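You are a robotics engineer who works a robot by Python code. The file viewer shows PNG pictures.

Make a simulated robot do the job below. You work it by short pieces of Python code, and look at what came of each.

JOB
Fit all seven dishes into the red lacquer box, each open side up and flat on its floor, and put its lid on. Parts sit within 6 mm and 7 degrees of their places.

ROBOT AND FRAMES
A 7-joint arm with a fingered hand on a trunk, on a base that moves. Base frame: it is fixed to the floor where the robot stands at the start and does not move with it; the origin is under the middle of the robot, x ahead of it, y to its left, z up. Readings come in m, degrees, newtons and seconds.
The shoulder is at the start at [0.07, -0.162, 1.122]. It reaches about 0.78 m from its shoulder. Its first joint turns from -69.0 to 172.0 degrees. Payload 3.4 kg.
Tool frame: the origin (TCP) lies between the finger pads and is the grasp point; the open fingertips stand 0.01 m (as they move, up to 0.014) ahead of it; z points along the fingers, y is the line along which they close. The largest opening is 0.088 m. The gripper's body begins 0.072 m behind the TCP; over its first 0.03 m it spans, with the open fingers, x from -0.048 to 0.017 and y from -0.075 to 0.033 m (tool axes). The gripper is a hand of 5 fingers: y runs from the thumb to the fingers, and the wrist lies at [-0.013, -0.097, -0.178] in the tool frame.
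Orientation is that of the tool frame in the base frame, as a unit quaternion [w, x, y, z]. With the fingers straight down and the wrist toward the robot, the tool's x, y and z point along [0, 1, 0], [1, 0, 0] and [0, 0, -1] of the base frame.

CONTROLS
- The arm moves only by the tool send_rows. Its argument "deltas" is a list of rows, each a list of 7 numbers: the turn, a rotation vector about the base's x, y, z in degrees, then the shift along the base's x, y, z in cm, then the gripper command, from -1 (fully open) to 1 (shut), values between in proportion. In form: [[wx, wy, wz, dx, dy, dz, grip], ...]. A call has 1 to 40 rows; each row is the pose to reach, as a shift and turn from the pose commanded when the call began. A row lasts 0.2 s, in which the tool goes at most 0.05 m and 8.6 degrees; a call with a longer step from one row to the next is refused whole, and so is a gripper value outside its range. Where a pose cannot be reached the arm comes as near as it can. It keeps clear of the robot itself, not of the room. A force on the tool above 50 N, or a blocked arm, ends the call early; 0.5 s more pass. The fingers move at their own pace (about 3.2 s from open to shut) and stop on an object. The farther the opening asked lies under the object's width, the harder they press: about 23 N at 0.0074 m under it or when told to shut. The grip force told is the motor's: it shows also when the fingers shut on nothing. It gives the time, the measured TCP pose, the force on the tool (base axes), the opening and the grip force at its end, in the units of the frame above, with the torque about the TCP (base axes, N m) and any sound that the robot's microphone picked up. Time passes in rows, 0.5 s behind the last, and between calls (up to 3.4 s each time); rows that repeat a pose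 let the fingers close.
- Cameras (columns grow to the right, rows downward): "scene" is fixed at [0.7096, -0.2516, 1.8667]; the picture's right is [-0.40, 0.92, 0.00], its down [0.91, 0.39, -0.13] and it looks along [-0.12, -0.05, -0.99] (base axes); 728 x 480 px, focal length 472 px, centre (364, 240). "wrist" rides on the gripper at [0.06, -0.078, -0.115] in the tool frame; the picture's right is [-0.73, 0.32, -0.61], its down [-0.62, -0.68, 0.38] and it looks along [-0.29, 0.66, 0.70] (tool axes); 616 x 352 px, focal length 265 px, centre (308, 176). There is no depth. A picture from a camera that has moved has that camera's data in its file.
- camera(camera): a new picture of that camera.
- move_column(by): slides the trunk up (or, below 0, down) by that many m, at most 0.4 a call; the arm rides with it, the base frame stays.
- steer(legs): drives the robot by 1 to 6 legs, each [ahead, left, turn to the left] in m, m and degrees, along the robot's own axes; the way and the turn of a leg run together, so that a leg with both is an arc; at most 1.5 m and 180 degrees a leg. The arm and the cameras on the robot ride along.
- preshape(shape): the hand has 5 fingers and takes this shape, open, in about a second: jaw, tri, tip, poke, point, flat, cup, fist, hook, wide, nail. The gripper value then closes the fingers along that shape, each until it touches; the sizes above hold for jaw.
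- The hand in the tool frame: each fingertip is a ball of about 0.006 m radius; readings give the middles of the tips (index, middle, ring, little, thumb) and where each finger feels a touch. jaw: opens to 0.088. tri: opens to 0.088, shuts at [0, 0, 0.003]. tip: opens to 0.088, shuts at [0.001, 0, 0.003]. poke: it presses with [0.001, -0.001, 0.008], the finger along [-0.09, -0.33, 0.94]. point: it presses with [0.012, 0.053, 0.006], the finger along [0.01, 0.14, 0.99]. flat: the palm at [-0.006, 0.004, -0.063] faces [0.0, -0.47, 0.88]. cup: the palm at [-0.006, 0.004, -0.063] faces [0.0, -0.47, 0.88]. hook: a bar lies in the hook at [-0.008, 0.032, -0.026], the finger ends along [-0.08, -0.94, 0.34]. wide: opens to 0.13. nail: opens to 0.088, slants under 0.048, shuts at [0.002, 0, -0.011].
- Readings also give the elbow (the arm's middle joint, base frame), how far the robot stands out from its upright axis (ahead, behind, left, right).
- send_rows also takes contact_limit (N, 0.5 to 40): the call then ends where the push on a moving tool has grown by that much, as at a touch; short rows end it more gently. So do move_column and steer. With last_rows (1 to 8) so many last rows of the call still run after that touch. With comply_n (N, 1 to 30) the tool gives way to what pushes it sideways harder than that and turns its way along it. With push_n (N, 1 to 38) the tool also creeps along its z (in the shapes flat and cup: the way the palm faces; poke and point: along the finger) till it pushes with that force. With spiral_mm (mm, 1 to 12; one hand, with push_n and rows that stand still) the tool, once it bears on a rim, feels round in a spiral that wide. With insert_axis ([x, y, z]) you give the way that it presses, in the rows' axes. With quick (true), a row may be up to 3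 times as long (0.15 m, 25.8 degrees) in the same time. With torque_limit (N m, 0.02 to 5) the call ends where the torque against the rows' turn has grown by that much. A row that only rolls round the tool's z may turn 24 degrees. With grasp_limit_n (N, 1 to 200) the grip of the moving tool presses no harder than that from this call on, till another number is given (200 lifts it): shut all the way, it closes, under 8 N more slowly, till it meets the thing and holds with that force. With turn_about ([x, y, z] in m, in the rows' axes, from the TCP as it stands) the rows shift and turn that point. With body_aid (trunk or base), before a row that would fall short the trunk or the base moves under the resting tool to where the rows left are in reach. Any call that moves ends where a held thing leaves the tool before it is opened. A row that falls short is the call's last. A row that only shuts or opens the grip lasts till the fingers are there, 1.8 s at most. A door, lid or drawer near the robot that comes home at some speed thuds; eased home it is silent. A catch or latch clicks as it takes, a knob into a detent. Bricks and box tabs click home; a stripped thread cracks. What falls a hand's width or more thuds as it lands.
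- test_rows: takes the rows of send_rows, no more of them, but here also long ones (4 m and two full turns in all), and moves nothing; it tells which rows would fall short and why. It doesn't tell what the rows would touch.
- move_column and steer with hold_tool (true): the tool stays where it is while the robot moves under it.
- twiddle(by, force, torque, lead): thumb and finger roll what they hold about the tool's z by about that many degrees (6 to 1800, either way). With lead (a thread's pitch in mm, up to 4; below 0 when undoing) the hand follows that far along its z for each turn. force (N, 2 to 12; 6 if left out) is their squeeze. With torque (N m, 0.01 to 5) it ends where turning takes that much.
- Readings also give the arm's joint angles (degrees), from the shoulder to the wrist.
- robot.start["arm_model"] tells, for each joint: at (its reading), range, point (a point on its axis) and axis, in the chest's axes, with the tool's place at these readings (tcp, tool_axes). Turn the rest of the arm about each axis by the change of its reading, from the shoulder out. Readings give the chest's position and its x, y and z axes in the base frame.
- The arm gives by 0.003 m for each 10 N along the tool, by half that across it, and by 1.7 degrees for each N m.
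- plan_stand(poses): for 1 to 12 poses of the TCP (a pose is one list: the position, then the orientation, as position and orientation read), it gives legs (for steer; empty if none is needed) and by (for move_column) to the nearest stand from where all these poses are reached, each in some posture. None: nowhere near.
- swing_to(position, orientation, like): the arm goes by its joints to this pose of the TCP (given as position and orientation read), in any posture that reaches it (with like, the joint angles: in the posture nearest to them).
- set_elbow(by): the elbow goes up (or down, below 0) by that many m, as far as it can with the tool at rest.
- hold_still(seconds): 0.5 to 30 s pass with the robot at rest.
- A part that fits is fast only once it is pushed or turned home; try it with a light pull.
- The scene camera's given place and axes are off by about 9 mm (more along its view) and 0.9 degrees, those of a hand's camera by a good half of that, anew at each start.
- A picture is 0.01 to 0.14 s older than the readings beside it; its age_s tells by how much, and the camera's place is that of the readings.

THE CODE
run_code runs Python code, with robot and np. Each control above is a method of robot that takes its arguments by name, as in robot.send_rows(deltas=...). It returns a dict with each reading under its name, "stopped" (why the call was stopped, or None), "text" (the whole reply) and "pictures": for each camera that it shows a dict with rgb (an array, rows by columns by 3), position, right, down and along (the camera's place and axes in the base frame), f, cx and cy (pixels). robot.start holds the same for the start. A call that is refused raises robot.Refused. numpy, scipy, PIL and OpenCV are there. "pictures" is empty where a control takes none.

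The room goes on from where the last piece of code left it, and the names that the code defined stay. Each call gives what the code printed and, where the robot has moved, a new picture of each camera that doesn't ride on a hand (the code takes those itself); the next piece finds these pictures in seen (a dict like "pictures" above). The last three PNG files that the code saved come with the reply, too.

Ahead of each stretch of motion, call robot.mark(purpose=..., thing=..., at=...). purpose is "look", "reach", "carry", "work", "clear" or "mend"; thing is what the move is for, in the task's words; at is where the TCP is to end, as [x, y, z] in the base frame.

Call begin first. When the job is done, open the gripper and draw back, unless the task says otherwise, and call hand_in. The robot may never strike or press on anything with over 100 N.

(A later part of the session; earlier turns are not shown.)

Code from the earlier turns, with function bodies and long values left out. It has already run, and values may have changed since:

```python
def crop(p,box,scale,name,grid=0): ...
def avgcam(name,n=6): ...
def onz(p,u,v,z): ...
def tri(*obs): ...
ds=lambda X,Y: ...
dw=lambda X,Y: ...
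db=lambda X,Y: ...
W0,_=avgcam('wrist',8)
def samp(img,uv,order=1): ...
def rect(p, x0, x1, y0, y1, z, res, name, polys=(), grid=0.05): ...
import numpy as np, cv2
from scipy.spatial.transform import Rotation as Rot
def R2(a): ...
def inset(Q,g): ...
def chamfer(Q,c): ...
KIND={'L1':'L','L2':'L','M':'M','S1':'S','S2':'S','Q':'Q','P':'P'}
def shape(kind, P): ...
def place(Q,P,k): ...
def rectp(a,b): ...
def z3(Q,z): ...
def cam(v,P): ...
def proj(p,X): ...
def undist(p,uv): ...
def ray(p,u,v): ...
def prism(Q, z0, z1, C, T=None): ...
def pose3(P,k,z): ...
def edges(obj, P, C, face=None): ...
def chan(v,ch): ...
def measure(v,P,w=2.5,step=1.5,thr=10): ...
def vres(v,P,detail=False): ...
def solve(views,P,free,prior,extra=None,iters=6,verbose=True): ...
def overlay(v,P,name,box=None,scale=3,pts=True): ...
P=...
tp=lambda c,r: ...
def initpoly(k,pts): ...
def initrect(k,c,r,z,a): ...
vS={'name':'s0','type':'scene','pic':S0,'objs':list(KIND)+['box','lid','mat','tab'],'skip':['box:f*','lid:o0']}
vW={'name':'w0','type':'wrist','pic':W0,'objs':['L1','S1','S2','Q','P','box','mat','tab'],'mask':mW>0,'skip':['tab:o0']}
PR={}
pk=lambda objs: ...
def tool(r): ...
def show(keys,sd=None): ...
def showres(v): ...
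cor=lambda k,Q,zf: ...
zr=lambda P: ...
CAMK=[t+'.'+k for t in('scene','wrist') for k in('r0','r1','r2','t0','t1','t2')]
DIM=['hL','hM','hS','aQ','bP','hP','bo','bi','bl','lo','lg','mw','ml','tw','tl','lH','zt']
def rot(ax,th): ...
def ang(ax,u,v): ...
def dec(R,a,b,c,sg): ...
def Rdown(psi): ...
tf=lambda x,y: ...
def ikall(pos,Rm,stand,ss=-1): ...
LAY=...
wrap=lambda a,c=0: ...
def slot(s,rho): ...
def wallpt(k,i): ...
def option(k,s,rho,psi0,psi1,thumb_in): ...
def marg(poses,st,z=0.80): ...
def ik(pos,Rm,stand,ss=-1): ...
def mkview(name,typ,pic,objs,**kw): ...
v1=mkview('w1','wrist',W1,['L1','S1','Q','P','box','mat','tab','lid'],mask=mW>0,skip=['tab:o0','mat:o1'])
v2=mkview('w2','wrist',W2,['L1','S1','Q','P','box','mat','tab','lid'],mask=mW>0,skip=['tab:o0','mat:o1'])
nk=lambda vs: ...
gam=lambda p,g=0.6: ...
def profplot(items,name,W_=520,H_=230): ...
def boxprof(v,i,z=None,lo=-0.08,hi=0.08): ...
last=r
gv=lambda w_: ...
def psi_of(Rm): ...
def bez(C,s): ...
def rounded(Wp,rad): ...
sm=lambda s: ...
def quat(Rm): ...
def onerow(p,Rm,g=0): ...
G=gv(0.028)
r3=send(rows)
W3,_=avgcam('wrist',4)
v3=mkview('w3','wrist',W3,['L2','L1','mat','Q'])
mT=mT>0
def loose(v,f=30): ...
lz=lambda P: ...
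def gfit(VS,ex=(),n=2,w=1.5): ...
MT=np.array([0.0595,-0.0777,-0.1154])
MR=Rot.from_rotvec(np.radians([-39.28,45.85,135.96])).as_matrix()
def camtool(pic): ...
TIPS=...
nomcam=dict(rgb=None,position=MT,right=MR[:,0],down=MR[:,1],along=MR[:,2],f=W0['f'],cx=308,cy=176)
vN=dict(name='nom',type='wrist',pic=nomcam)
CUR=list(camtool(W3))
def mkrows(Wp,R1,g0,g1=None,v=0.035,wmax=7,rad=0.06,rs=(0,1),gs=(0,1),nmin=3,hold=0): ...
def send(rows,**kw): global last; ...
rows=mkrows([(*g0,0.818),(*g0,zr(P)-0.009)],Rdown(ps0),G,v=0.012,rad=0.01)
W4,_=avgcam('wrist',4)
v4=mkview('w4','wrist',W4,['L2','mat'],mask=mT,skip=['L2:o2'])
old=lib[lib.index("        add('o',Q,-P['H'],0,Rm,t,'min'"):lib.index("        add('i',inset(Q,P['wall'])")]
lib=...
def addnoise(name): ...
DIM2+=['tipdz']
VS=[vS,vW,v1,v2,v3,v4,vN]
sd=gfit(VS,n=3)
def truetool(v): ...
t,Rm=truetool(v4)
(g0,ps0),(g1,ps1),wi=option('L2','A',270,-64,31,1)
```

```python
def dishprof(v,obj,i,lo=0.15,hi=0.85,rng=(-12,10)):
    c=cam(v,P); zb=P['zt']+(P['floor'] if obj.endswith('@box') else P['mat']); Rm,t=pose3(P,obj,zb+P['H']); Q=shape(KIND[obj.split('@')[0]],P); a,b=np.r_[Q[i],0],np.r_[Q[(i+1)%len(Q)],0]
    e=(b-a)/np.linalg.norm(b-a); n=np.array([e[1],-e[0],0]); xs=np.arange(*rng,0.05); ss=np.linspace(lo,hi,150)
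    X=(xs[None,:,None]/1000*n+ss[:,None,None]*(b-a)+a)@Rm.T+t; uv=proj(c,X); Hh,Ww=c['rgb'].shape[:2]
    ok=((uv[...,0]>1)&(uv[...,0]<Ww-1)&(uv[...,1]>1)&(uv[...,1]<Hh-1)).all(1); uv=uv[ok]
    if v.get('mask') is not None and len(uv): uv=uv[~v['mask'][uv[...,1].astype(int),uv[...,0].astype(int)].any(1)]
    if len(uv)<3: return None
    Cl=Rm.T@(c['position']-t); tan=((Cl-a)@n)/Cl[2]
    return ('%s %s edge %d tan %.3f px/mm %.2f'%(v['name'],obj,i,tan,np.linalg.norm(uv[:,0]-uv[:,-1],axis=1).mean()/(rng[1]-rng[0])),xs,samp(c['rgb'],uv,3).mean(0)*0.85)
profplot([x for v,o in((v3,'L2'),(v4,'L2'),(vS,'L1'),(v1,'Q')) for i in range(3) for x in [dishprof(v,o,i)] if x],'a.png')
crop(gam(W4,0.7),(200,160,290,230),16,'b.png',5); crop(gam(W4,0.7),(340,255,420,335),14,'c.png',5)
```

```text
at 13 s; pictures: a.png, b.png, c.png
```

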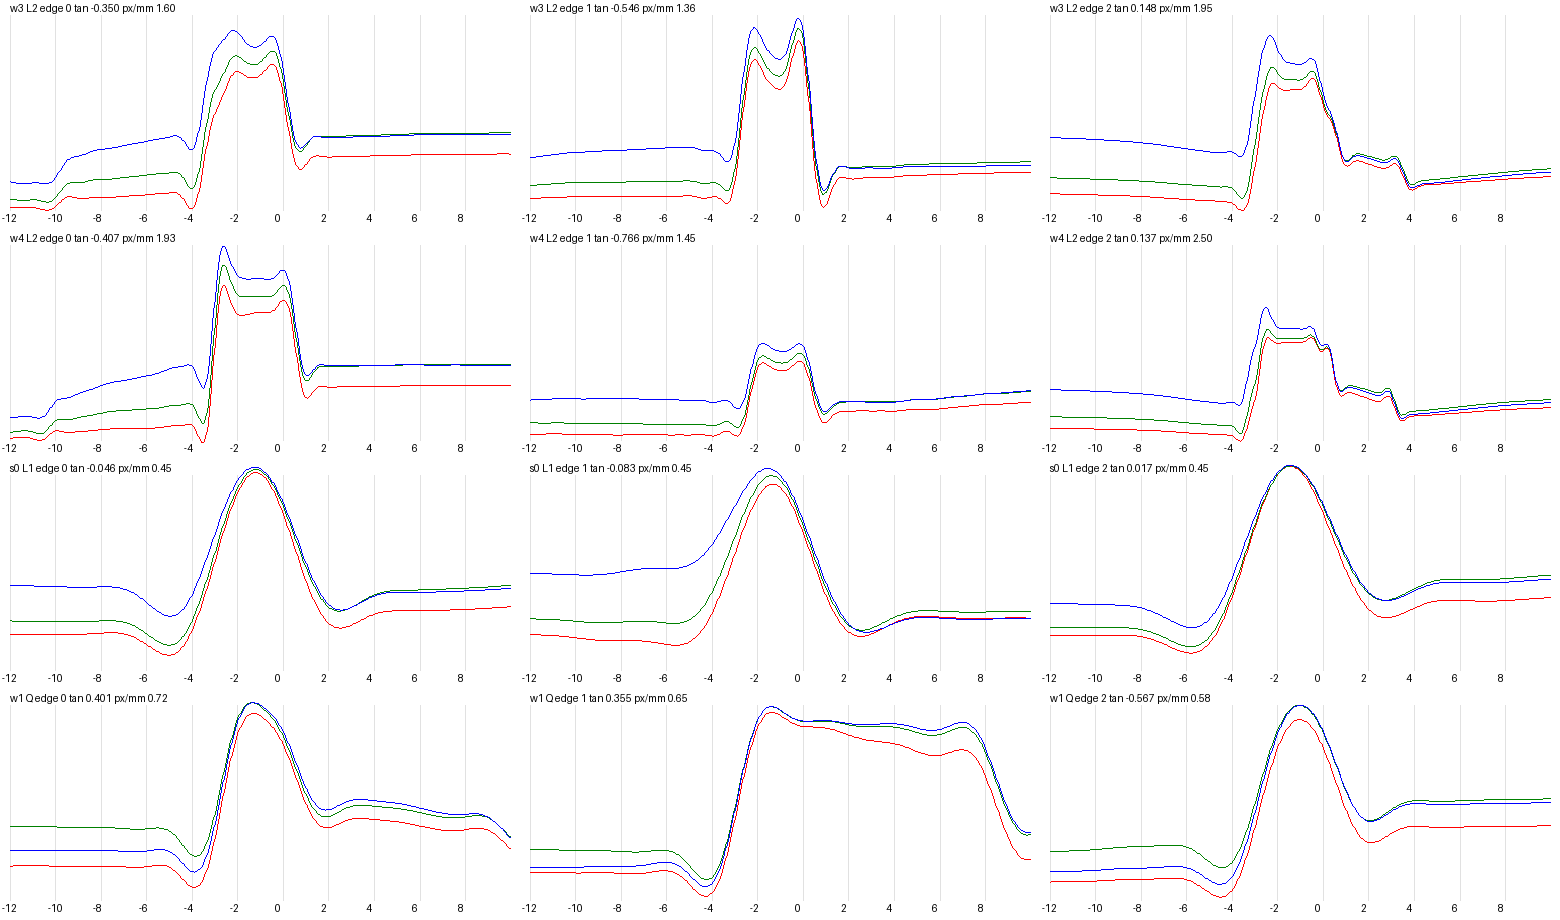

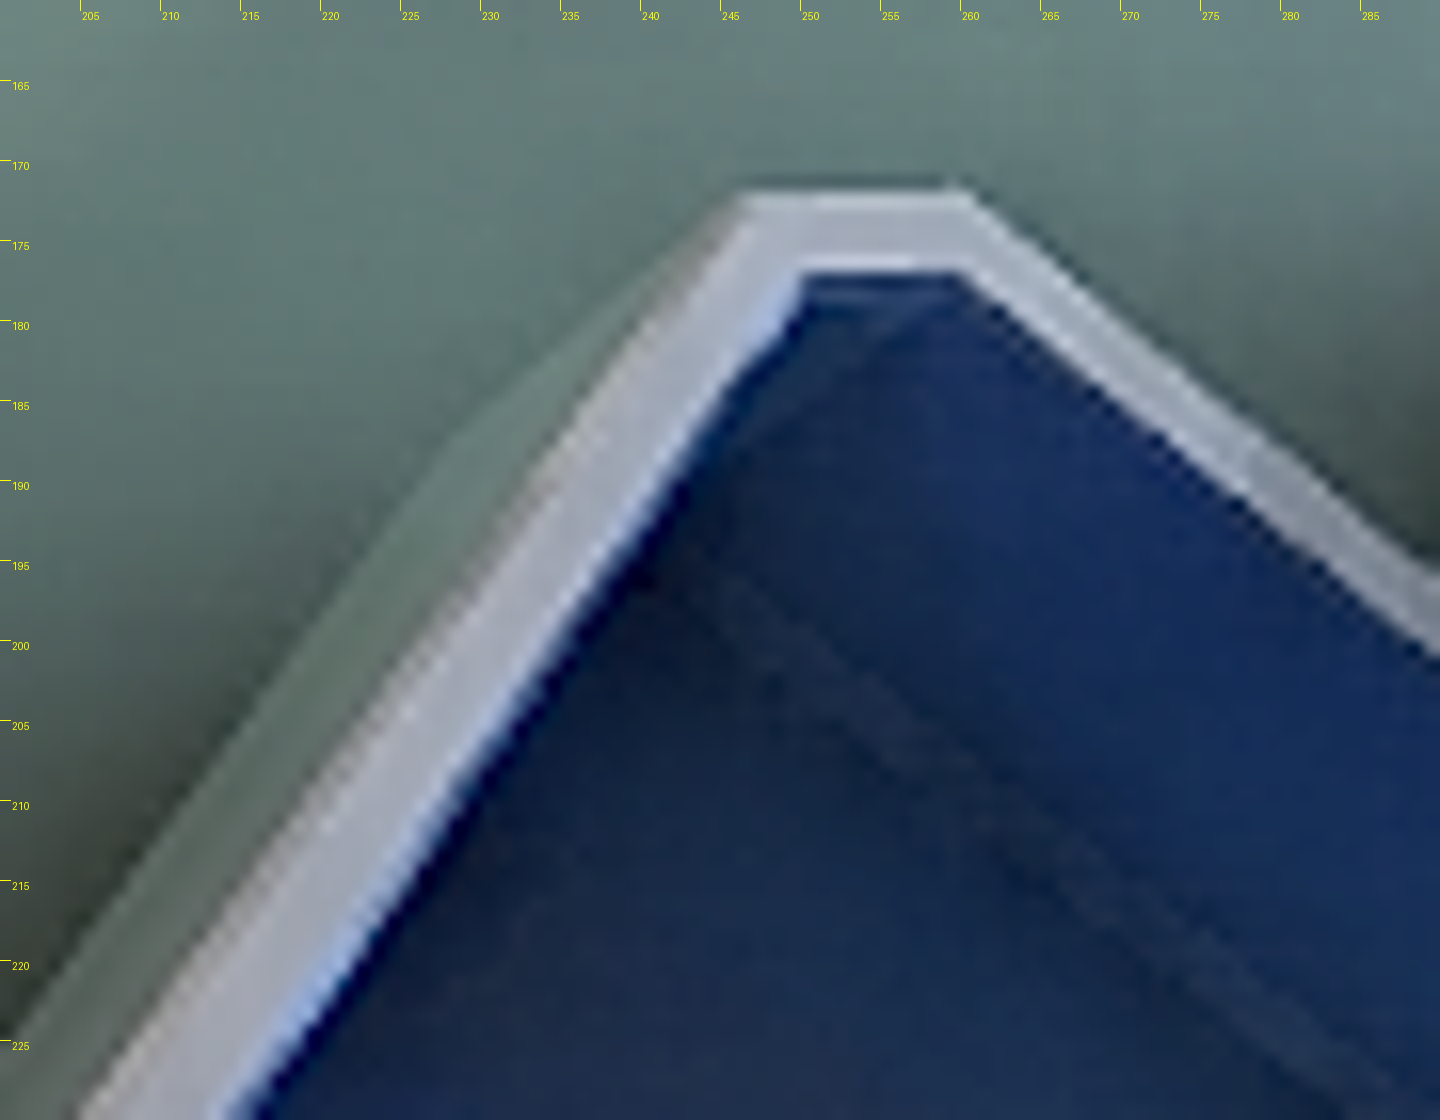

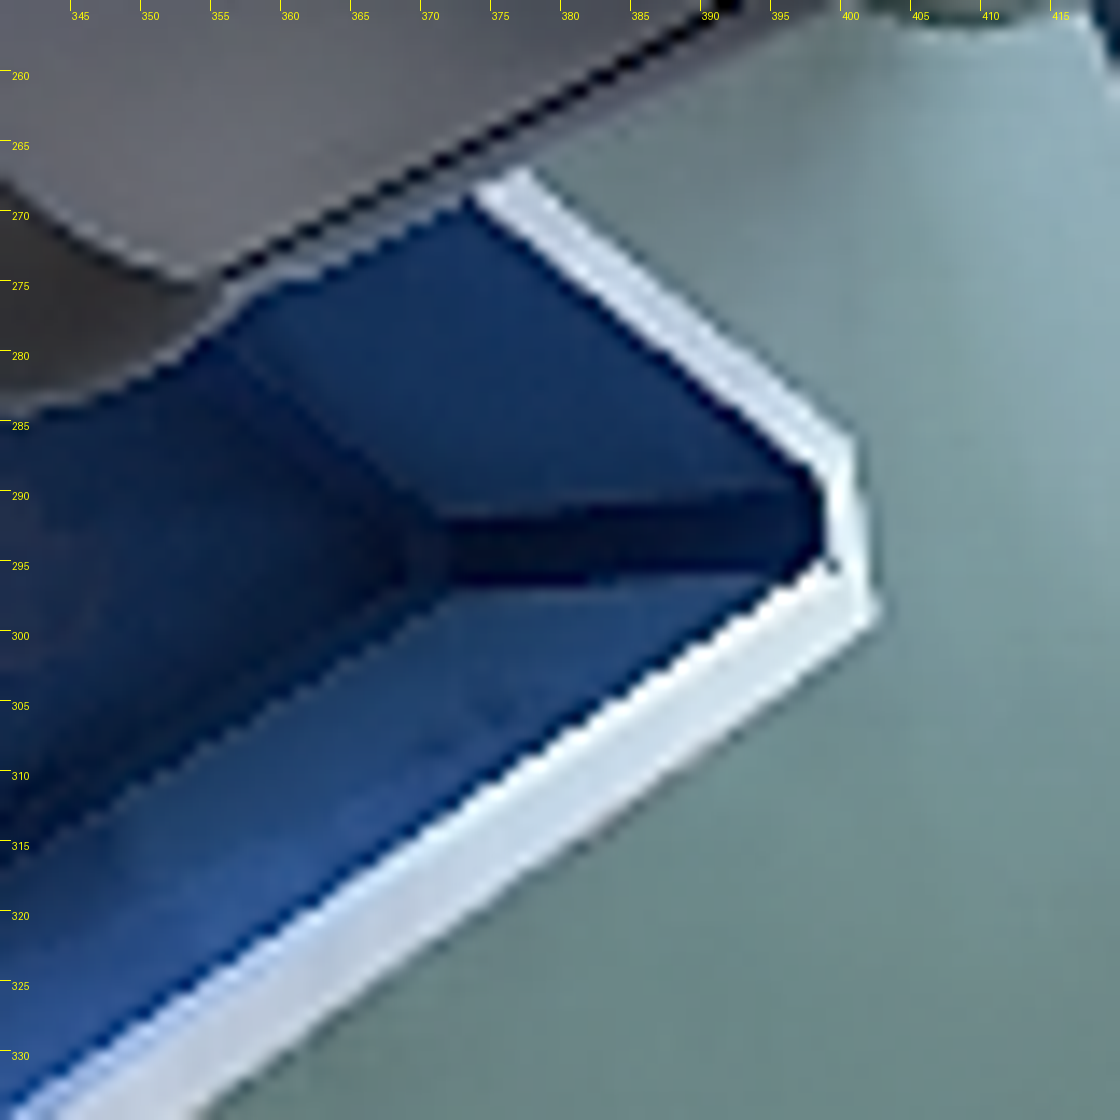

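```python
lib2=r'''
_measure0=measure
def measure(v,P,w=2.5,step=1.0,thr=8):
    _measure0(v,P,w,step,thr); c=cam(v,P); face={k:o[1] for k,o in v['obs'].items()}; E={}; L={}
    for obj in v['objs']: E.update(edges(obj,P,c['position'],face))
    rng=np.random.default_rng(0)
    for key,(pts,f) in list(v['obs'].items()):
        n=len(pts); i=rng.integers(0,n,(60,2)); i=i[np.abs(i[:,0]-i[:,1])>n//5]; best=None
        if n<5 or not len(i): del v['obs'][key]; continue
        d=pts[i[:,1]]-pts[i[:,0]]; nn=np.stack([-d[:,1],d[:,0]],1)/np.linalg.norm(d,axis=1)[:,None]
        D=np.abs(np.einsum('kj,kij->ki',nn,pts[None]-pts[i[:,0]][:,None])); j=np.minimum(D,0.5).sum(1).argmin(); inl=D[j]<0.55
        if inl.sum()<max(5,0.4*n): del v['obs'][key]; continue
        q=pts[inl]; m=q.mean(0); U,s,Vt=np.linalg.svd(q-m,full_matrices=False); s=s/np.sqrt(len(q))
        A,B=E[key][:2]; o,dr=ray(c,*m); e=(B-A)/np.linalg.norm(B-A); tt=np.linalg.lstsq(np.stack([dr,-e],1),A-o,rcond=None)[0]; X=A+e*tt[1]
        ppm=abs((proj(c,X+1e-3*np.array([e[1],-e[0],0]))-proj(c,X))@Vt[1])
        L[key]=(np.array([m-s[0]*Vt[0],m+s[0]*Vt[0]]),np.hypot(0.13,0.22*ppm),np.sqrt(0.04**2+(0.04*ppm)**2+s[1]**2*4/len(q)))
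        v['obs'][key]=(q,f)
    v['lines']=L
def vres(v,P,detail=False):
    c=cam(v,P); out={}; face={k:o[1] for k,o in v['obs'].items()}; E={}
    for obj in v['objs']: E.update(edges(obj,P,c['position'],face))
    M=np.stack([c['right'],c['down'],c['along']]); rs=[]
    for key in v['obs']:
        pts,so,ss=v['lines'][key]
        A,B,ch,sg,trim,bias,f=E[key]; a=M@(A-c['position']); b=M@(B-c['position'])
        l=np.array([a[1]*b[2]-a[2]*b[1],a[2]*b[0]-a[0]*b[2],a[0]*b[1]-a[1]*b[0]]); l/=np.hypot(l[0],l[1])
        x,y=undist(c,pts); r=(l[0]*x+l[1]*y+l[2])*c['f']
        if bias: r=r-bias[1]*P[v['type']+'.'+bias[0]]
        out[key]=r; rs+=[(r[0]+r[1])/2/so,(r[0]-r[1])/2/ss]
    if detail: return out
    rs=np.array(rs); rs=[np.sign(rs)*2.5*np.sqrt(np.log1p((rs/2.5)**2))]
    for fn,uv,sig in v.get('pts',()): rs.append((proj(c,fn(P))-np.array(uv))/sig)
    return np.concatenate(rs)
'''
lib=lib.replace("add('i',inset(Q,P['wall']),0,0,","add('i',inset(Q,P['wall']),-bv,-bv,")
exec(lib); exec(lib2); open('lib.py','w').write(lib+lib2)
P.update(bev=0.0004,bev2=0.0003,wall=0.0033); DIM2.remove('bev')
for v in VS: measure(v,P,w=2 if v in(v3,v4) else 1.5)
sd=gfit(VS,n=3); show([k for k in sd if k[0]!='w' or k[1] in 'ra'],sd); showres(v3); showres(v4); showres(vN)
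t,Rm=truetool(v4); (g0,ps0),(g1,ps1),wi=option('L2','A',270,-64,31,1)
print(t,psi_of(Rm),'wall in tool',Rm.T@(np.r_[g0,zr(P)]-t),ps0)
```

```text
cost 190.9
cost 192.2
cost 193.7
L1.x=0.7497(0.0007), L1.y=-0.1897(0.0011), L1.a=71.2898(0.1038), L2.x=0.7576(0.0009), L2.y=-0.0279(0.0013), L2.a=-108.7112(0.1000), M.x=0.6671(0.0010), M.y=0.0345(0.0015), M.a=71.1998(0.1694), S1.x=0.5316(0.0008), S1.y=-0.2955(0.0010), S1.a=-174.3586(0.1198), S2.x=0.5957(0.0009), S2.y=-0.0682(0.0013), S2.a=-108.7173(0.1789), Q.x=0.6462(0.0007), Q.y=-0.3299(0.0009), Q.a=-111.8594(0.1341), P.x=0.5822(0.0008), P.y=-0.2013(0.0011), P.a=-108.7573(0.1119), box.x=0.5103(0.0008), box.y=-0.5439(0.0009), box.a=-13.9945(0.0984), lid.x=0.7497(0.0009), lid.y=-0.7767(0.0009), lid.a=-16.8902(0.1049), mat.x=0.6746(0.0008), mat.y=-0.1436(0.0012), mat.a=-18.7457(0.0970), tab.x=0.7041(0.0007), tab.y=-0.4222(0.0009), tab.a=-16.8820(0.0986), hL=0.0981(0.0003), hM=0.0686(0.0005), hS=0.0475(0.0003), aQ=0.0685(0.0003), bP=0.0974(0.0004), hP=0.0480(0.0003), bo=0.2244(0.0006), bi=0.2019(0.0005), bl=0.2122(0.0005), lo=0.2250(0.0008), lg=0.2020(0.0005), mw=0.2872(0.0007), ml=0.4990(0.0011), tw=0.5709(0.0013), tl=1.0615(0.0022), lH=0.0355(0.0006), zt=0.7628(0.0018), scene.r0=-0.9452(0.0568), scene.r1=0.0042(0.0558), scene.r2=0.3314(0.0964), scene.t0=-0.0025(0.0014), scene.t1=-0.0036(0.0013), scene.t2=0.0062(0.0029), wrist.r0=0.0981(0.1055), wrist.r1=-0.0931(0.0942), wrist.r2=-0.5207(0.1043), wrist.t0=0.0010(0.0010), wrist.t1=0.0024(0.0009), wrist.t2=-0.0086(0.0020), H=0.0262(0.0003), wall=0.0028(0.0002), bH=0.0223(0.0007), bS=0.0114(0.0010), floor=0.0068(0.0007), mat=0.0114(0.0006), scene.bw=0.1961(0.0456), wrist.bw=0.1849(0.0565), scene.bb=0.0055(0.0928), wrist.bb=0.0169(0.1005), tipdz=0.0001(0.0014), tab.z=0.7610(0.0020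)
w3 L2:o0 0.05/0.01 L2:o1 -0.08/0.00 L2:i0 -0.26/0.51 L2:i1 -0.08/0.02 L2:i2 -0.42/0.02 mat:o1 0.07/0.04 [array([-0.1601, -0.141 ]), array([ 0.0642, -0.1467]), array([0.1526, 0.6997])]
w4 L2:o0 0.72/0.16 L2:o1 -0.07/0.00 L2:i0 -0.59/0.02 L2:i1 0.34/0.10 L2:i2 0.25/0.14 mat:o1 -0.18/0.05 [array([-0.3436, -0.1071]), array([0.4866, 0.281 ])]
nom  [array([0.9711, 1.0311]), array([-0.7837,  0.0774]), array([1.4079, 0.1284]), array([-0.9227,  0.8324]), array([0.6368, 0.0629])]
[ 0.7782 -0.0658  0.7936] -64.34796799186421 wall in tool [-0.0017  0.0017 -0.0068] -63.711210218565924
at 13 s; pictures: none, as the robot has not moved
```

```python
d=(Rm@np.array([-0.001,0.001,0.002]))*100
rows=[[0,0,0.25,*(d/2),0.6],[0,0,0.5,*d,0.8],[0,0,0.5,*d,1.0]]
r5=send(rows); G=1.0
W5,_=avgcam('wrist',4); v5=mkview('w5','wrist',W5,['L2','mat'],mask=mT,skip=['L2:o2'])
overlay(v5,P,'a.png',None,3)
```

```text
clock: 14.8
position: [0.7782, -0.066, 0.7894]
orientation: [0.002, 0.974, 0.227, 0.003]
force: [0.7, -0.5, 0.1]
moment: [0.0, -0.06, 0.0]
grip_width: 0.0001
grip_force: 23.0
fingertips: [[0.0071, 0.0039, 0.0039], [-0.0078, 0.0039, 0.003], [-0.0215, -0.006, -0.0512], [-0.0297, -0.0071, -0.055], [0.0, -0.0053, 0.002]]
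touch: [[0.0069, 0.0008, 0.0048], [-0.008, 0.0008, 0.0029], -, -, [0.001, -0.0027, 0.0015]]
joint angles: [68.2, -10.9, -109.6, 33.2, 54.0, -78.7, 118.9]
chest position: [0.1953, -0.0186, 1.2035] | stopped: None
CUR [ 0.7776 -0.065   0.7905] -63.89 [ 0.0024  0.0016 -1.    ]
at 15 s; pictures: scene, a.png
```

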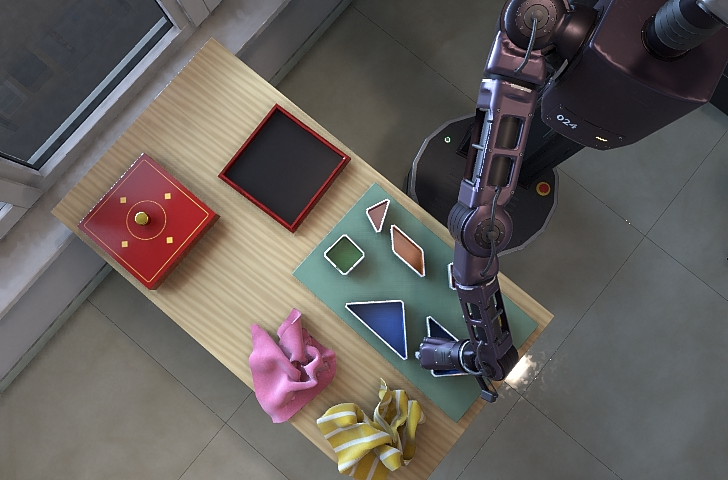

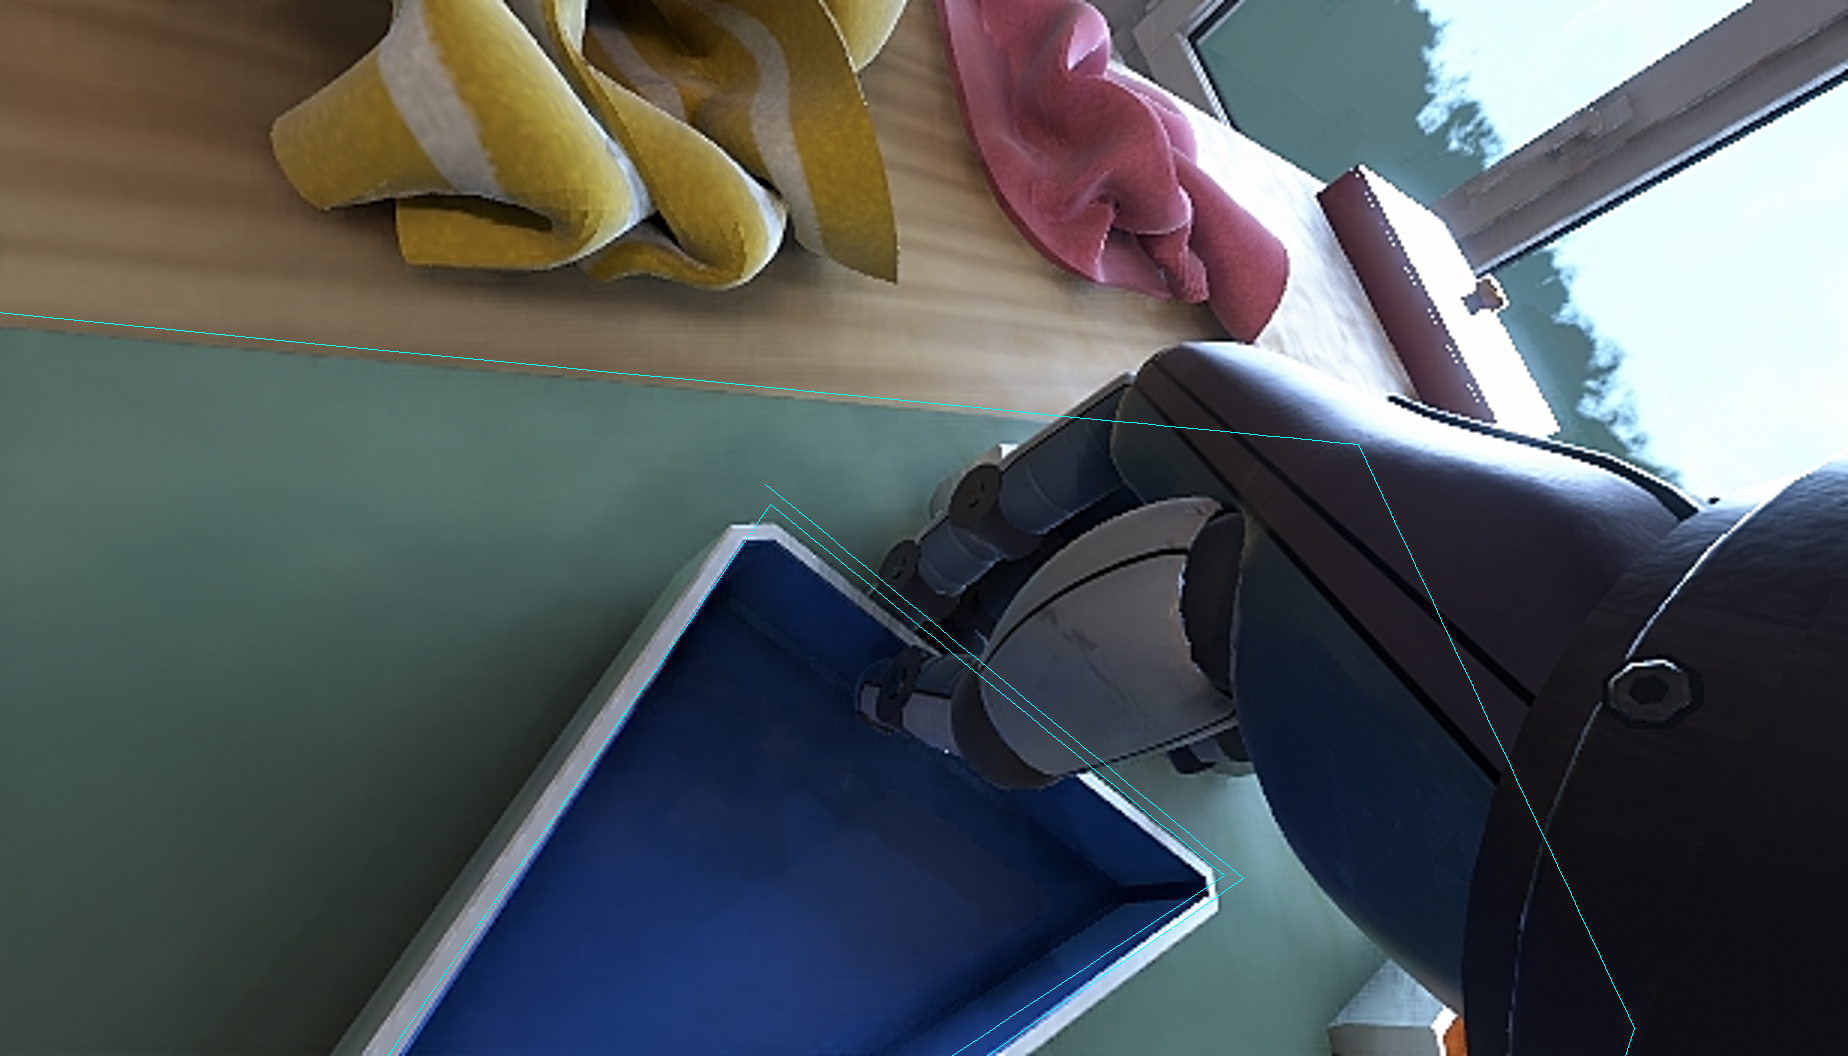

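```python
robot.mark(purpose='carry',thing='large blue triangular dish',at=[float(g1[0]),float(g1[1]),0.787])
rows=mkrows([CUR[0]+[0,0,0.035]],None,G,v=0.01)
r6=send(rows)
W6,_=avgcam('wrist',4); S6,_=avgcam('scene',3)
crop(gam(W6,0.8),(0,0,616,352),3,'a.png')
```

```text
clock: 16.3
position: [0.7773, -0.0669, 0.8247]
orientation: [0.003, 0.974, 0.227, 0.003]
force: [0.1, 0.5, -1.9]
moment: [-0.06, -0.02, 0.02]
grip_width: 0.0001
grip_force: 23.1
fingertips: [[0.0064, 0.0027, 0.0032], [-0.0072, 0.0044, 0.0034], [-0.0213, -0.0043, -0.0547], [-0.0318, -0.0055, -0.0596], [-0.0011, -0.0069, 0.0018]]
touch: [[0.0067, 0.0001, 0.0037], [-0.0059, 0.0013, 0.0037], -, -, [0.0003, -0.0039, 0.0014]]
joint angles: [76.3, -7.9, -117.1, 44.6, 63.7, -80.9, 124.1]
chest position: [0.1954, -0.0187, 1.2035] | stopped: None
CUR [ 0.7779 -0.0664  0.8262] -63.98 [ 0.0061 -0.0023 -1.    ]
at 16 s; pictures: scene, a.png
```

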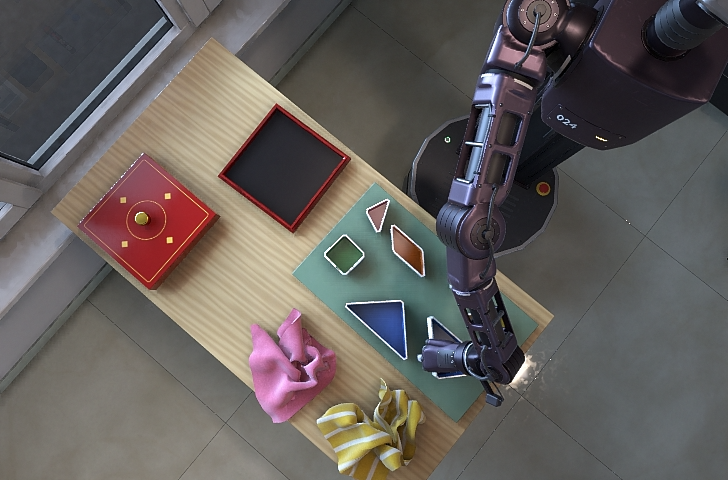

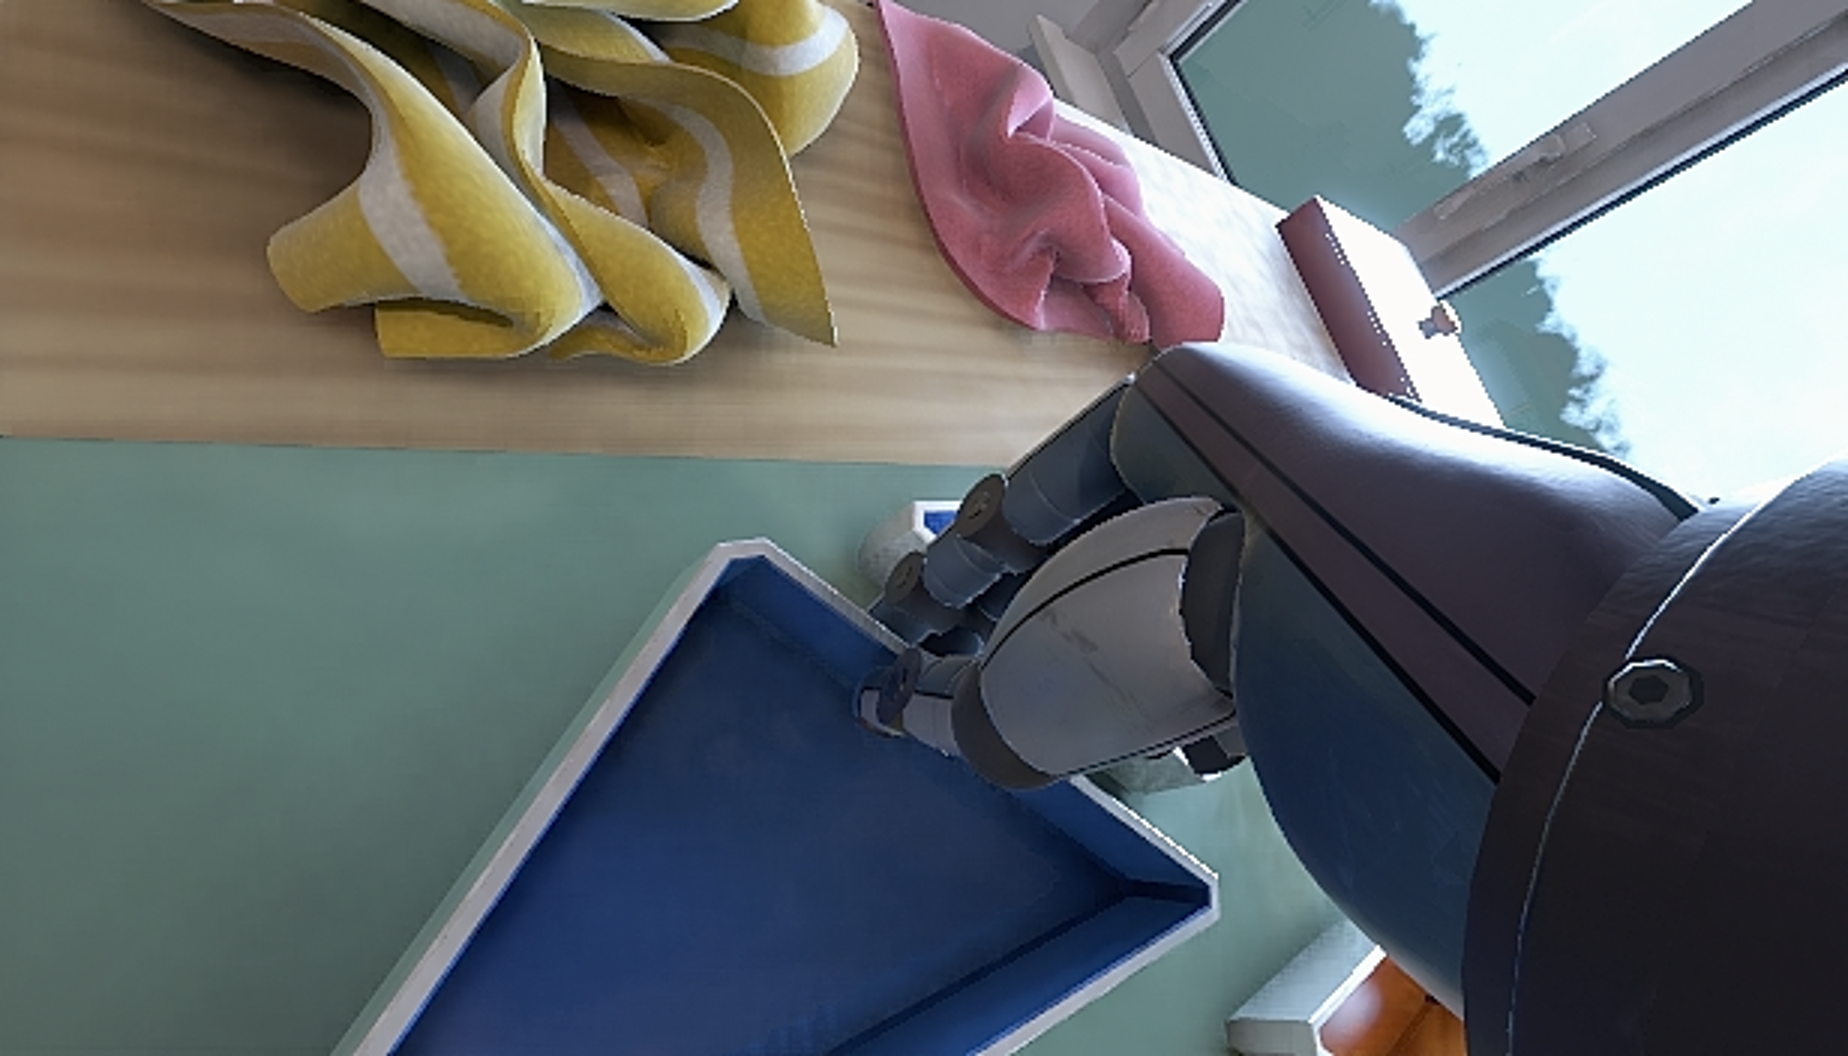

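```python
RH=Rdown(0)
mC=np.zeros((352,616),np.uint8)
cv2.fillPoly(mC,[np.array([(280,232),(285,218),(292,212),(283,202),(295,180),(325,152),(380,108),(616,100),(616,352),(490,352),(430,305),(412,262),(392,264),(384,256),(345,268),(322,264),(284,248)])],1); mC=mC>0
def setpose(k,Rm,t):
    z=Rm[:,2]; ax=np.cross([0,0,1.],z); s_=np.linalg.norm(ax); rv=ax/s_*np.arctan2(s_,z[2]) if s_>1e-9 else np.zeros(3)
    Rz=Rot.from_rotvec(rv).as_matrix().T@Rm
    P[k+'.rx'],P[k+'.ry']=np.degrees(rv[:2]); P[k+'.a']=np.degrees(np.arctan2(Rz[1,0],Rz[0,0])); P[k+'.x'],P[k+'.y'],P[k+'.z']=t
def handview(name,pic,obj,**kw):
    M=RH@MR; return dict(name=name,type='wrist',pic=dict(rgb=pic['rgb'],position=RH@MT,right=M[:,0],down=M[:,1],along=M[:,2],f=pic['f'],cx=308,cy=176),objs=[obj],mask=mC,**kw)
K6=lambda o:[o+'.'+k for k in('x','y','z','a','rx','ry')]
def inithand(k,t,Rm):
    Rd,td=pose3(P,k,zr(P)); setpose(k+'@h',RH@Rm.T@Rd,RH@Rm.T@(td-t))
def fithand(v,ws=(8,5,3,2,2),sig=(0.006,0.006,0.006,4,5,5)):
    o=v['objs'][0]; PRx=dict(PR); PRx.update({k:(P[k],s_) for k,s_ in zip(K6(o),sig)})
    for w_ in ws: measure(v,P,w=w_); sd=solve([v],P,K6(o),PRx,iters=15,verbose=False)
    show(K6(o),sd); showres(v); return sd
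P['wall']=0.0033; DIM2.remove('wall'); sd=gfit(VS,n=2); show(DIM+DIM2+CAMK)
inithand('L2',*truetool(v4)); show(K6('L2@h'))
h5=handview('h5',W5,'L2@h'); fithand(h5)
h6=handview('h6',W6,'L2@h'); fithand(h6); overlay(h6,P,'a.png',None,3)
```

```text
cost 204.0
cost 200.4
hL=0.0988, hM=0.0693, hS=0.0482, aQ=0.0690, bP=0.0982, hP=0.0486, bo=0.2245, bi=0.2020, bl=0.2122, lo=0.2250, lg=0.2021, mw=0.2871, ml=0.4991, tw=0.5710, tl=1.0618, lH=0.0356, zt=0.7627, H=0.0262, bH=0.0224, bS=0.0114, floor=0.0068, mat=0.0114, scene.bw=0.0783, wrist.bw=0.0159, scene.bb=0.0113, wrist.bb=0.0208, tipdz=-0.0000, scene.r0=-0.9393, scene.r1=-0.0156, scene.r2=0.3099, scene.t0=-0.0023, scene.t1=-0.0033, scene.t2=0.0061, wrist.r0=0.1214, wrist.r1=-0.1028, wrist.r2=-0.5287, wrist.t0=0.0011, wrist.t1=0.0024, wrist.t2=-0.0084
L2@h.x=-0.0432, L2@h.y=-0.0021, L2@h.z=0.0069, L2@h.a=-44.3502, L2@h.rx=0.2479, L2@h.ry=0.0693
L2@h.x=-0.0452(0.0010), L2@h.y=-0.0018(0.0002), L2@h.z=0.0105(0.0006), L2@h.a=-44.6055(0.4176), L2@h.rx=-1.0766(0.5208), L2@h.ry=3.4462(2.1609)
h5 L2@h:o0 0.20/0.03 L2@h:o1 -0.23/0.03 L2@h:i0 -0.15/0.02 L2@h:i1 0.24/0.03 L2@h:i2 0.11/0.02 []
L2@h.x=-0.0475(0.0007), L2@h.y=-0.0028(0.0003), L2@h.z=0.0025(0.0004), L2@h.a=-44.0756(0.3684), L2@h.rx=-2.5692(0.5905), L2@h.ry=-6.0863(1.6585)
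h6 L2@h:o0 -0.55/0.04 L2@h:o1 -0.09/0.04 L2@h:i0 0.89/0.03 L2@h:i1 0.07/0.05 L2@h:i2 0.19/0.07 []
at 16 s; pictures: a.png
```

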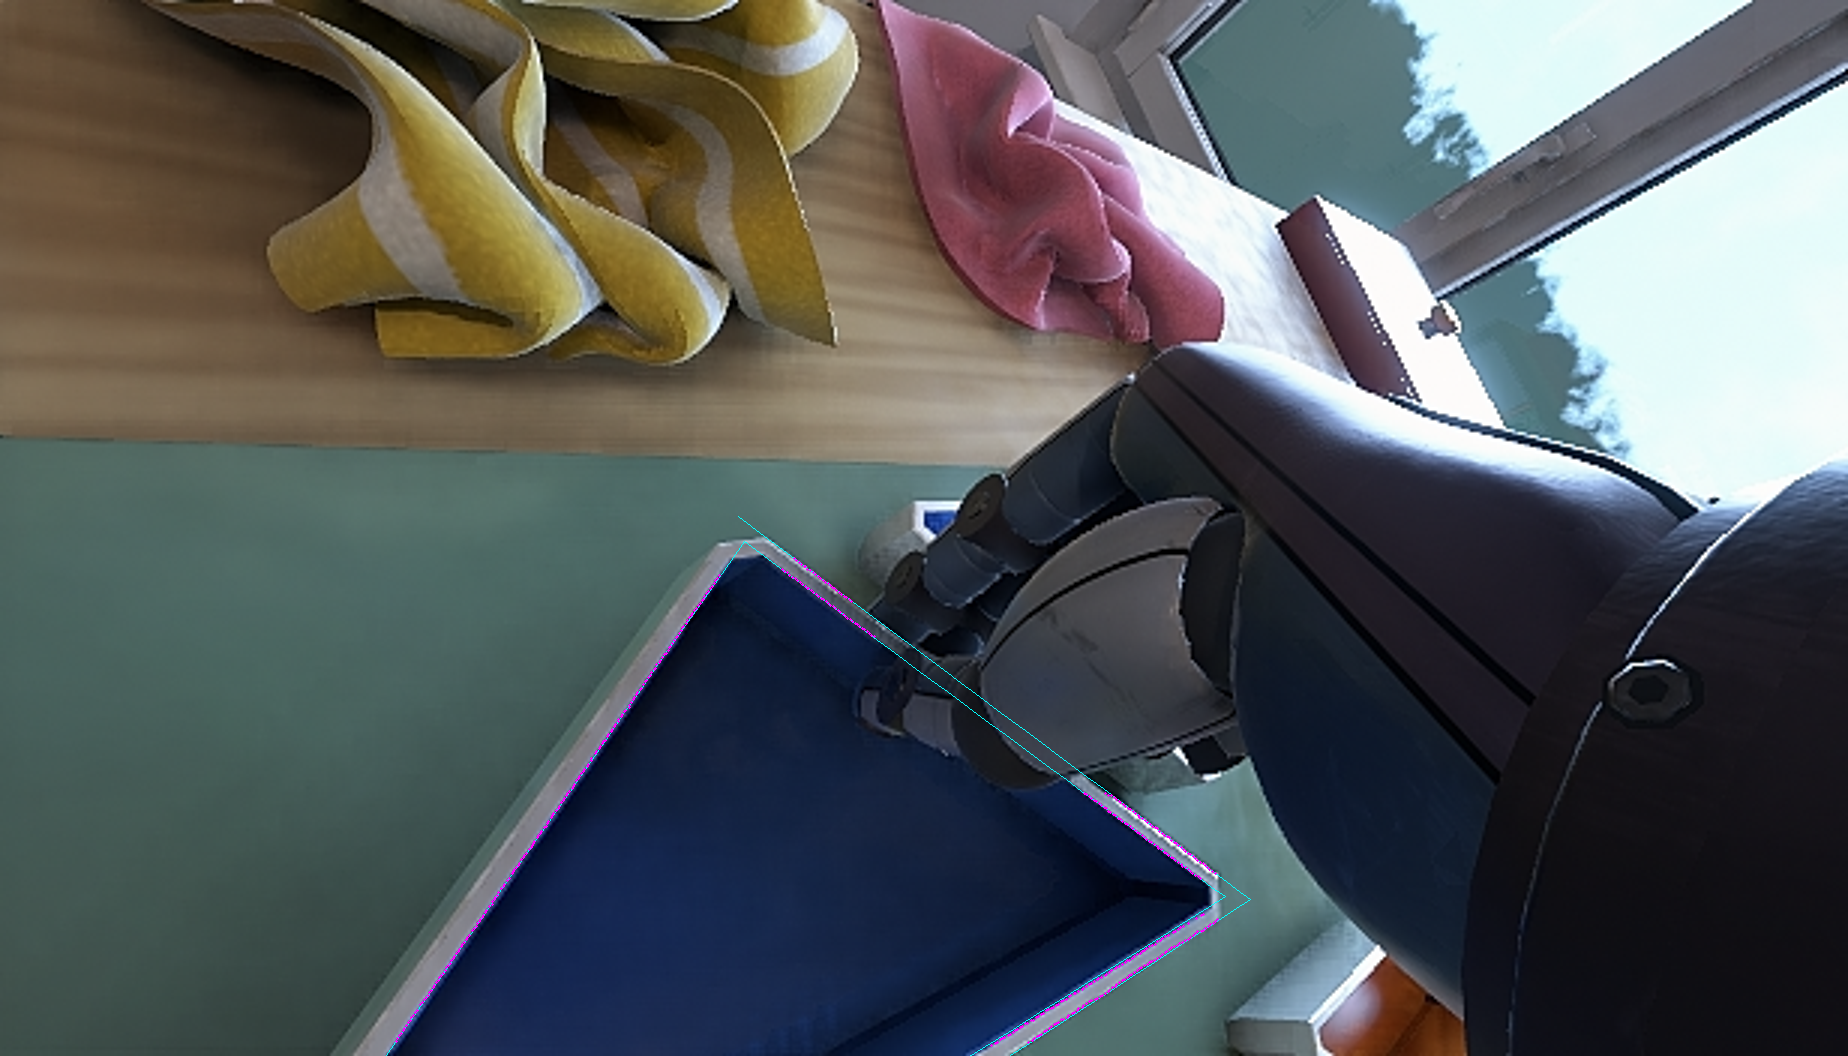

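```python
SL={'L2':'A','L1':'B','P':'P','S2':'Sc','S1':'Se','Q':'Q','M':'M'}
DISP={'A':(1.0,-0.3),'B':(0.3,-1.0),'P':(-0.2,-3.2),'Sc':(-0.7,-1.5),'Se':(1.5,0),'Q':(1.6,-1.6),'M':(1.2,-1.2)}
def nominal(s):
    Q=np.array(LAY[s][0],float)@R2(270).T*0.2024/4
    e1,e2=Q[1]-Q[0],Q[2]-Q[1]
    if e1[0]*e2[1]-e1[1]*e2[0]<0: Q=Q[::-1]
    return inset(Q,0.0011).mean(0),wrap(LAY[s][1]+270)
def target(k,off=(0,0),bx='box'):
    c,a=nominal(SL[k]); c=c+(np.array(DISP[SL[k]])+off)/1000
    return R2(P[bx+'.a'])@c+[P[bx+'.x'],P[bx+'.y']],a+P[bx+'.a']
def tcp_for(k,c,a,near):
    # flat dish; hand-frame pose
    o=k+'@h'; sym={'Q':90,'P':180}.get(k,360); psi=(a-P[o+'.a']-near+sym/2)%sym-sym/2+near
    Rd,td=pose3(P,o,0); m=td+Rd@[0,0,-0.012]
    return c-R2(psi)@m[:2],psi
c,a=target('L2',(0,5)); g1,ps1=tcp_for('L2',c,a,31); print(g1,ps1)
rows=mkrows([(*CUR[0][:2],0.855),(*g1,0.855),(*g1,0.825)],Rdown(ps1),G,v=0.035,wmax=6,rad=0.08)
print(len(rows)); t_=robot.test_rows(deltas=rows+[list(np.array(rows[-1])+[0,0,0,0,0,-4,0])]); print(t_['text'])
if t_['text'].startswith('every'):
    robot.mark(purpose='carry',thing='large blue triangular dish',at=[float(g1[0]),float(g1[1]),0.787])
    r7=send(rows)
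    W7,_=avgcam('wrist',4); S7,_=avgcam('scene',4)
    crop(gam(W7,0.8),(0,0,616,352),3,'a.png'); crop(S7,(180,50,380,250),6,'b.png')
```

```text
[ 0.5348 -0.579 ] 30.10494850677952
26
every row is in reach
fingertips at the last pose, as now bent (base frame): [[0.535, -0.572, 0.781], [0.542, -0.583, 0.781], [0.541, -0.6, 0.839], [0.546, -0.608, 0.843], [0.53, -0.584, 0.782]]
clock: 22.2
position: [0.5352, -0.5815, 0.8245]
orientation: [0.002, 0.5, 0.866, 0.001]
force: [-0.4, 0.2, -2.6]
moment: [0.03, -0.02, 0.02]
grip_width: 0.0001
grip_force: 23.3
fingertips: [[0.0084, 0.0034, 0.0047], [-0.0101, 0.0042, 0.0025], [-0.0208, -0.0031, -0.0548], [-0.0318, -0.0055, -0.0596], [-0.0006, -0.0071, 0.0015]]
touch: [[0.0089, -0.0004, 0.0047], [-0.0108, 0.0012, 0.0055], -, -, [-0.0004, -0.0026, 0.0017]]
joint angles: [64.5, 78.0, -109.3, 53.6, 164.4, -47.3, -100.0]
chest position: [0.1939, -0.0204, 1.2012] | stopped: None
CUR [ 0.5353 -0.5809  0.8231] 29.92 [-0.0008 -0.0029 -1.    ]
at 22 s; pictures: scene, a.png, b.png
```

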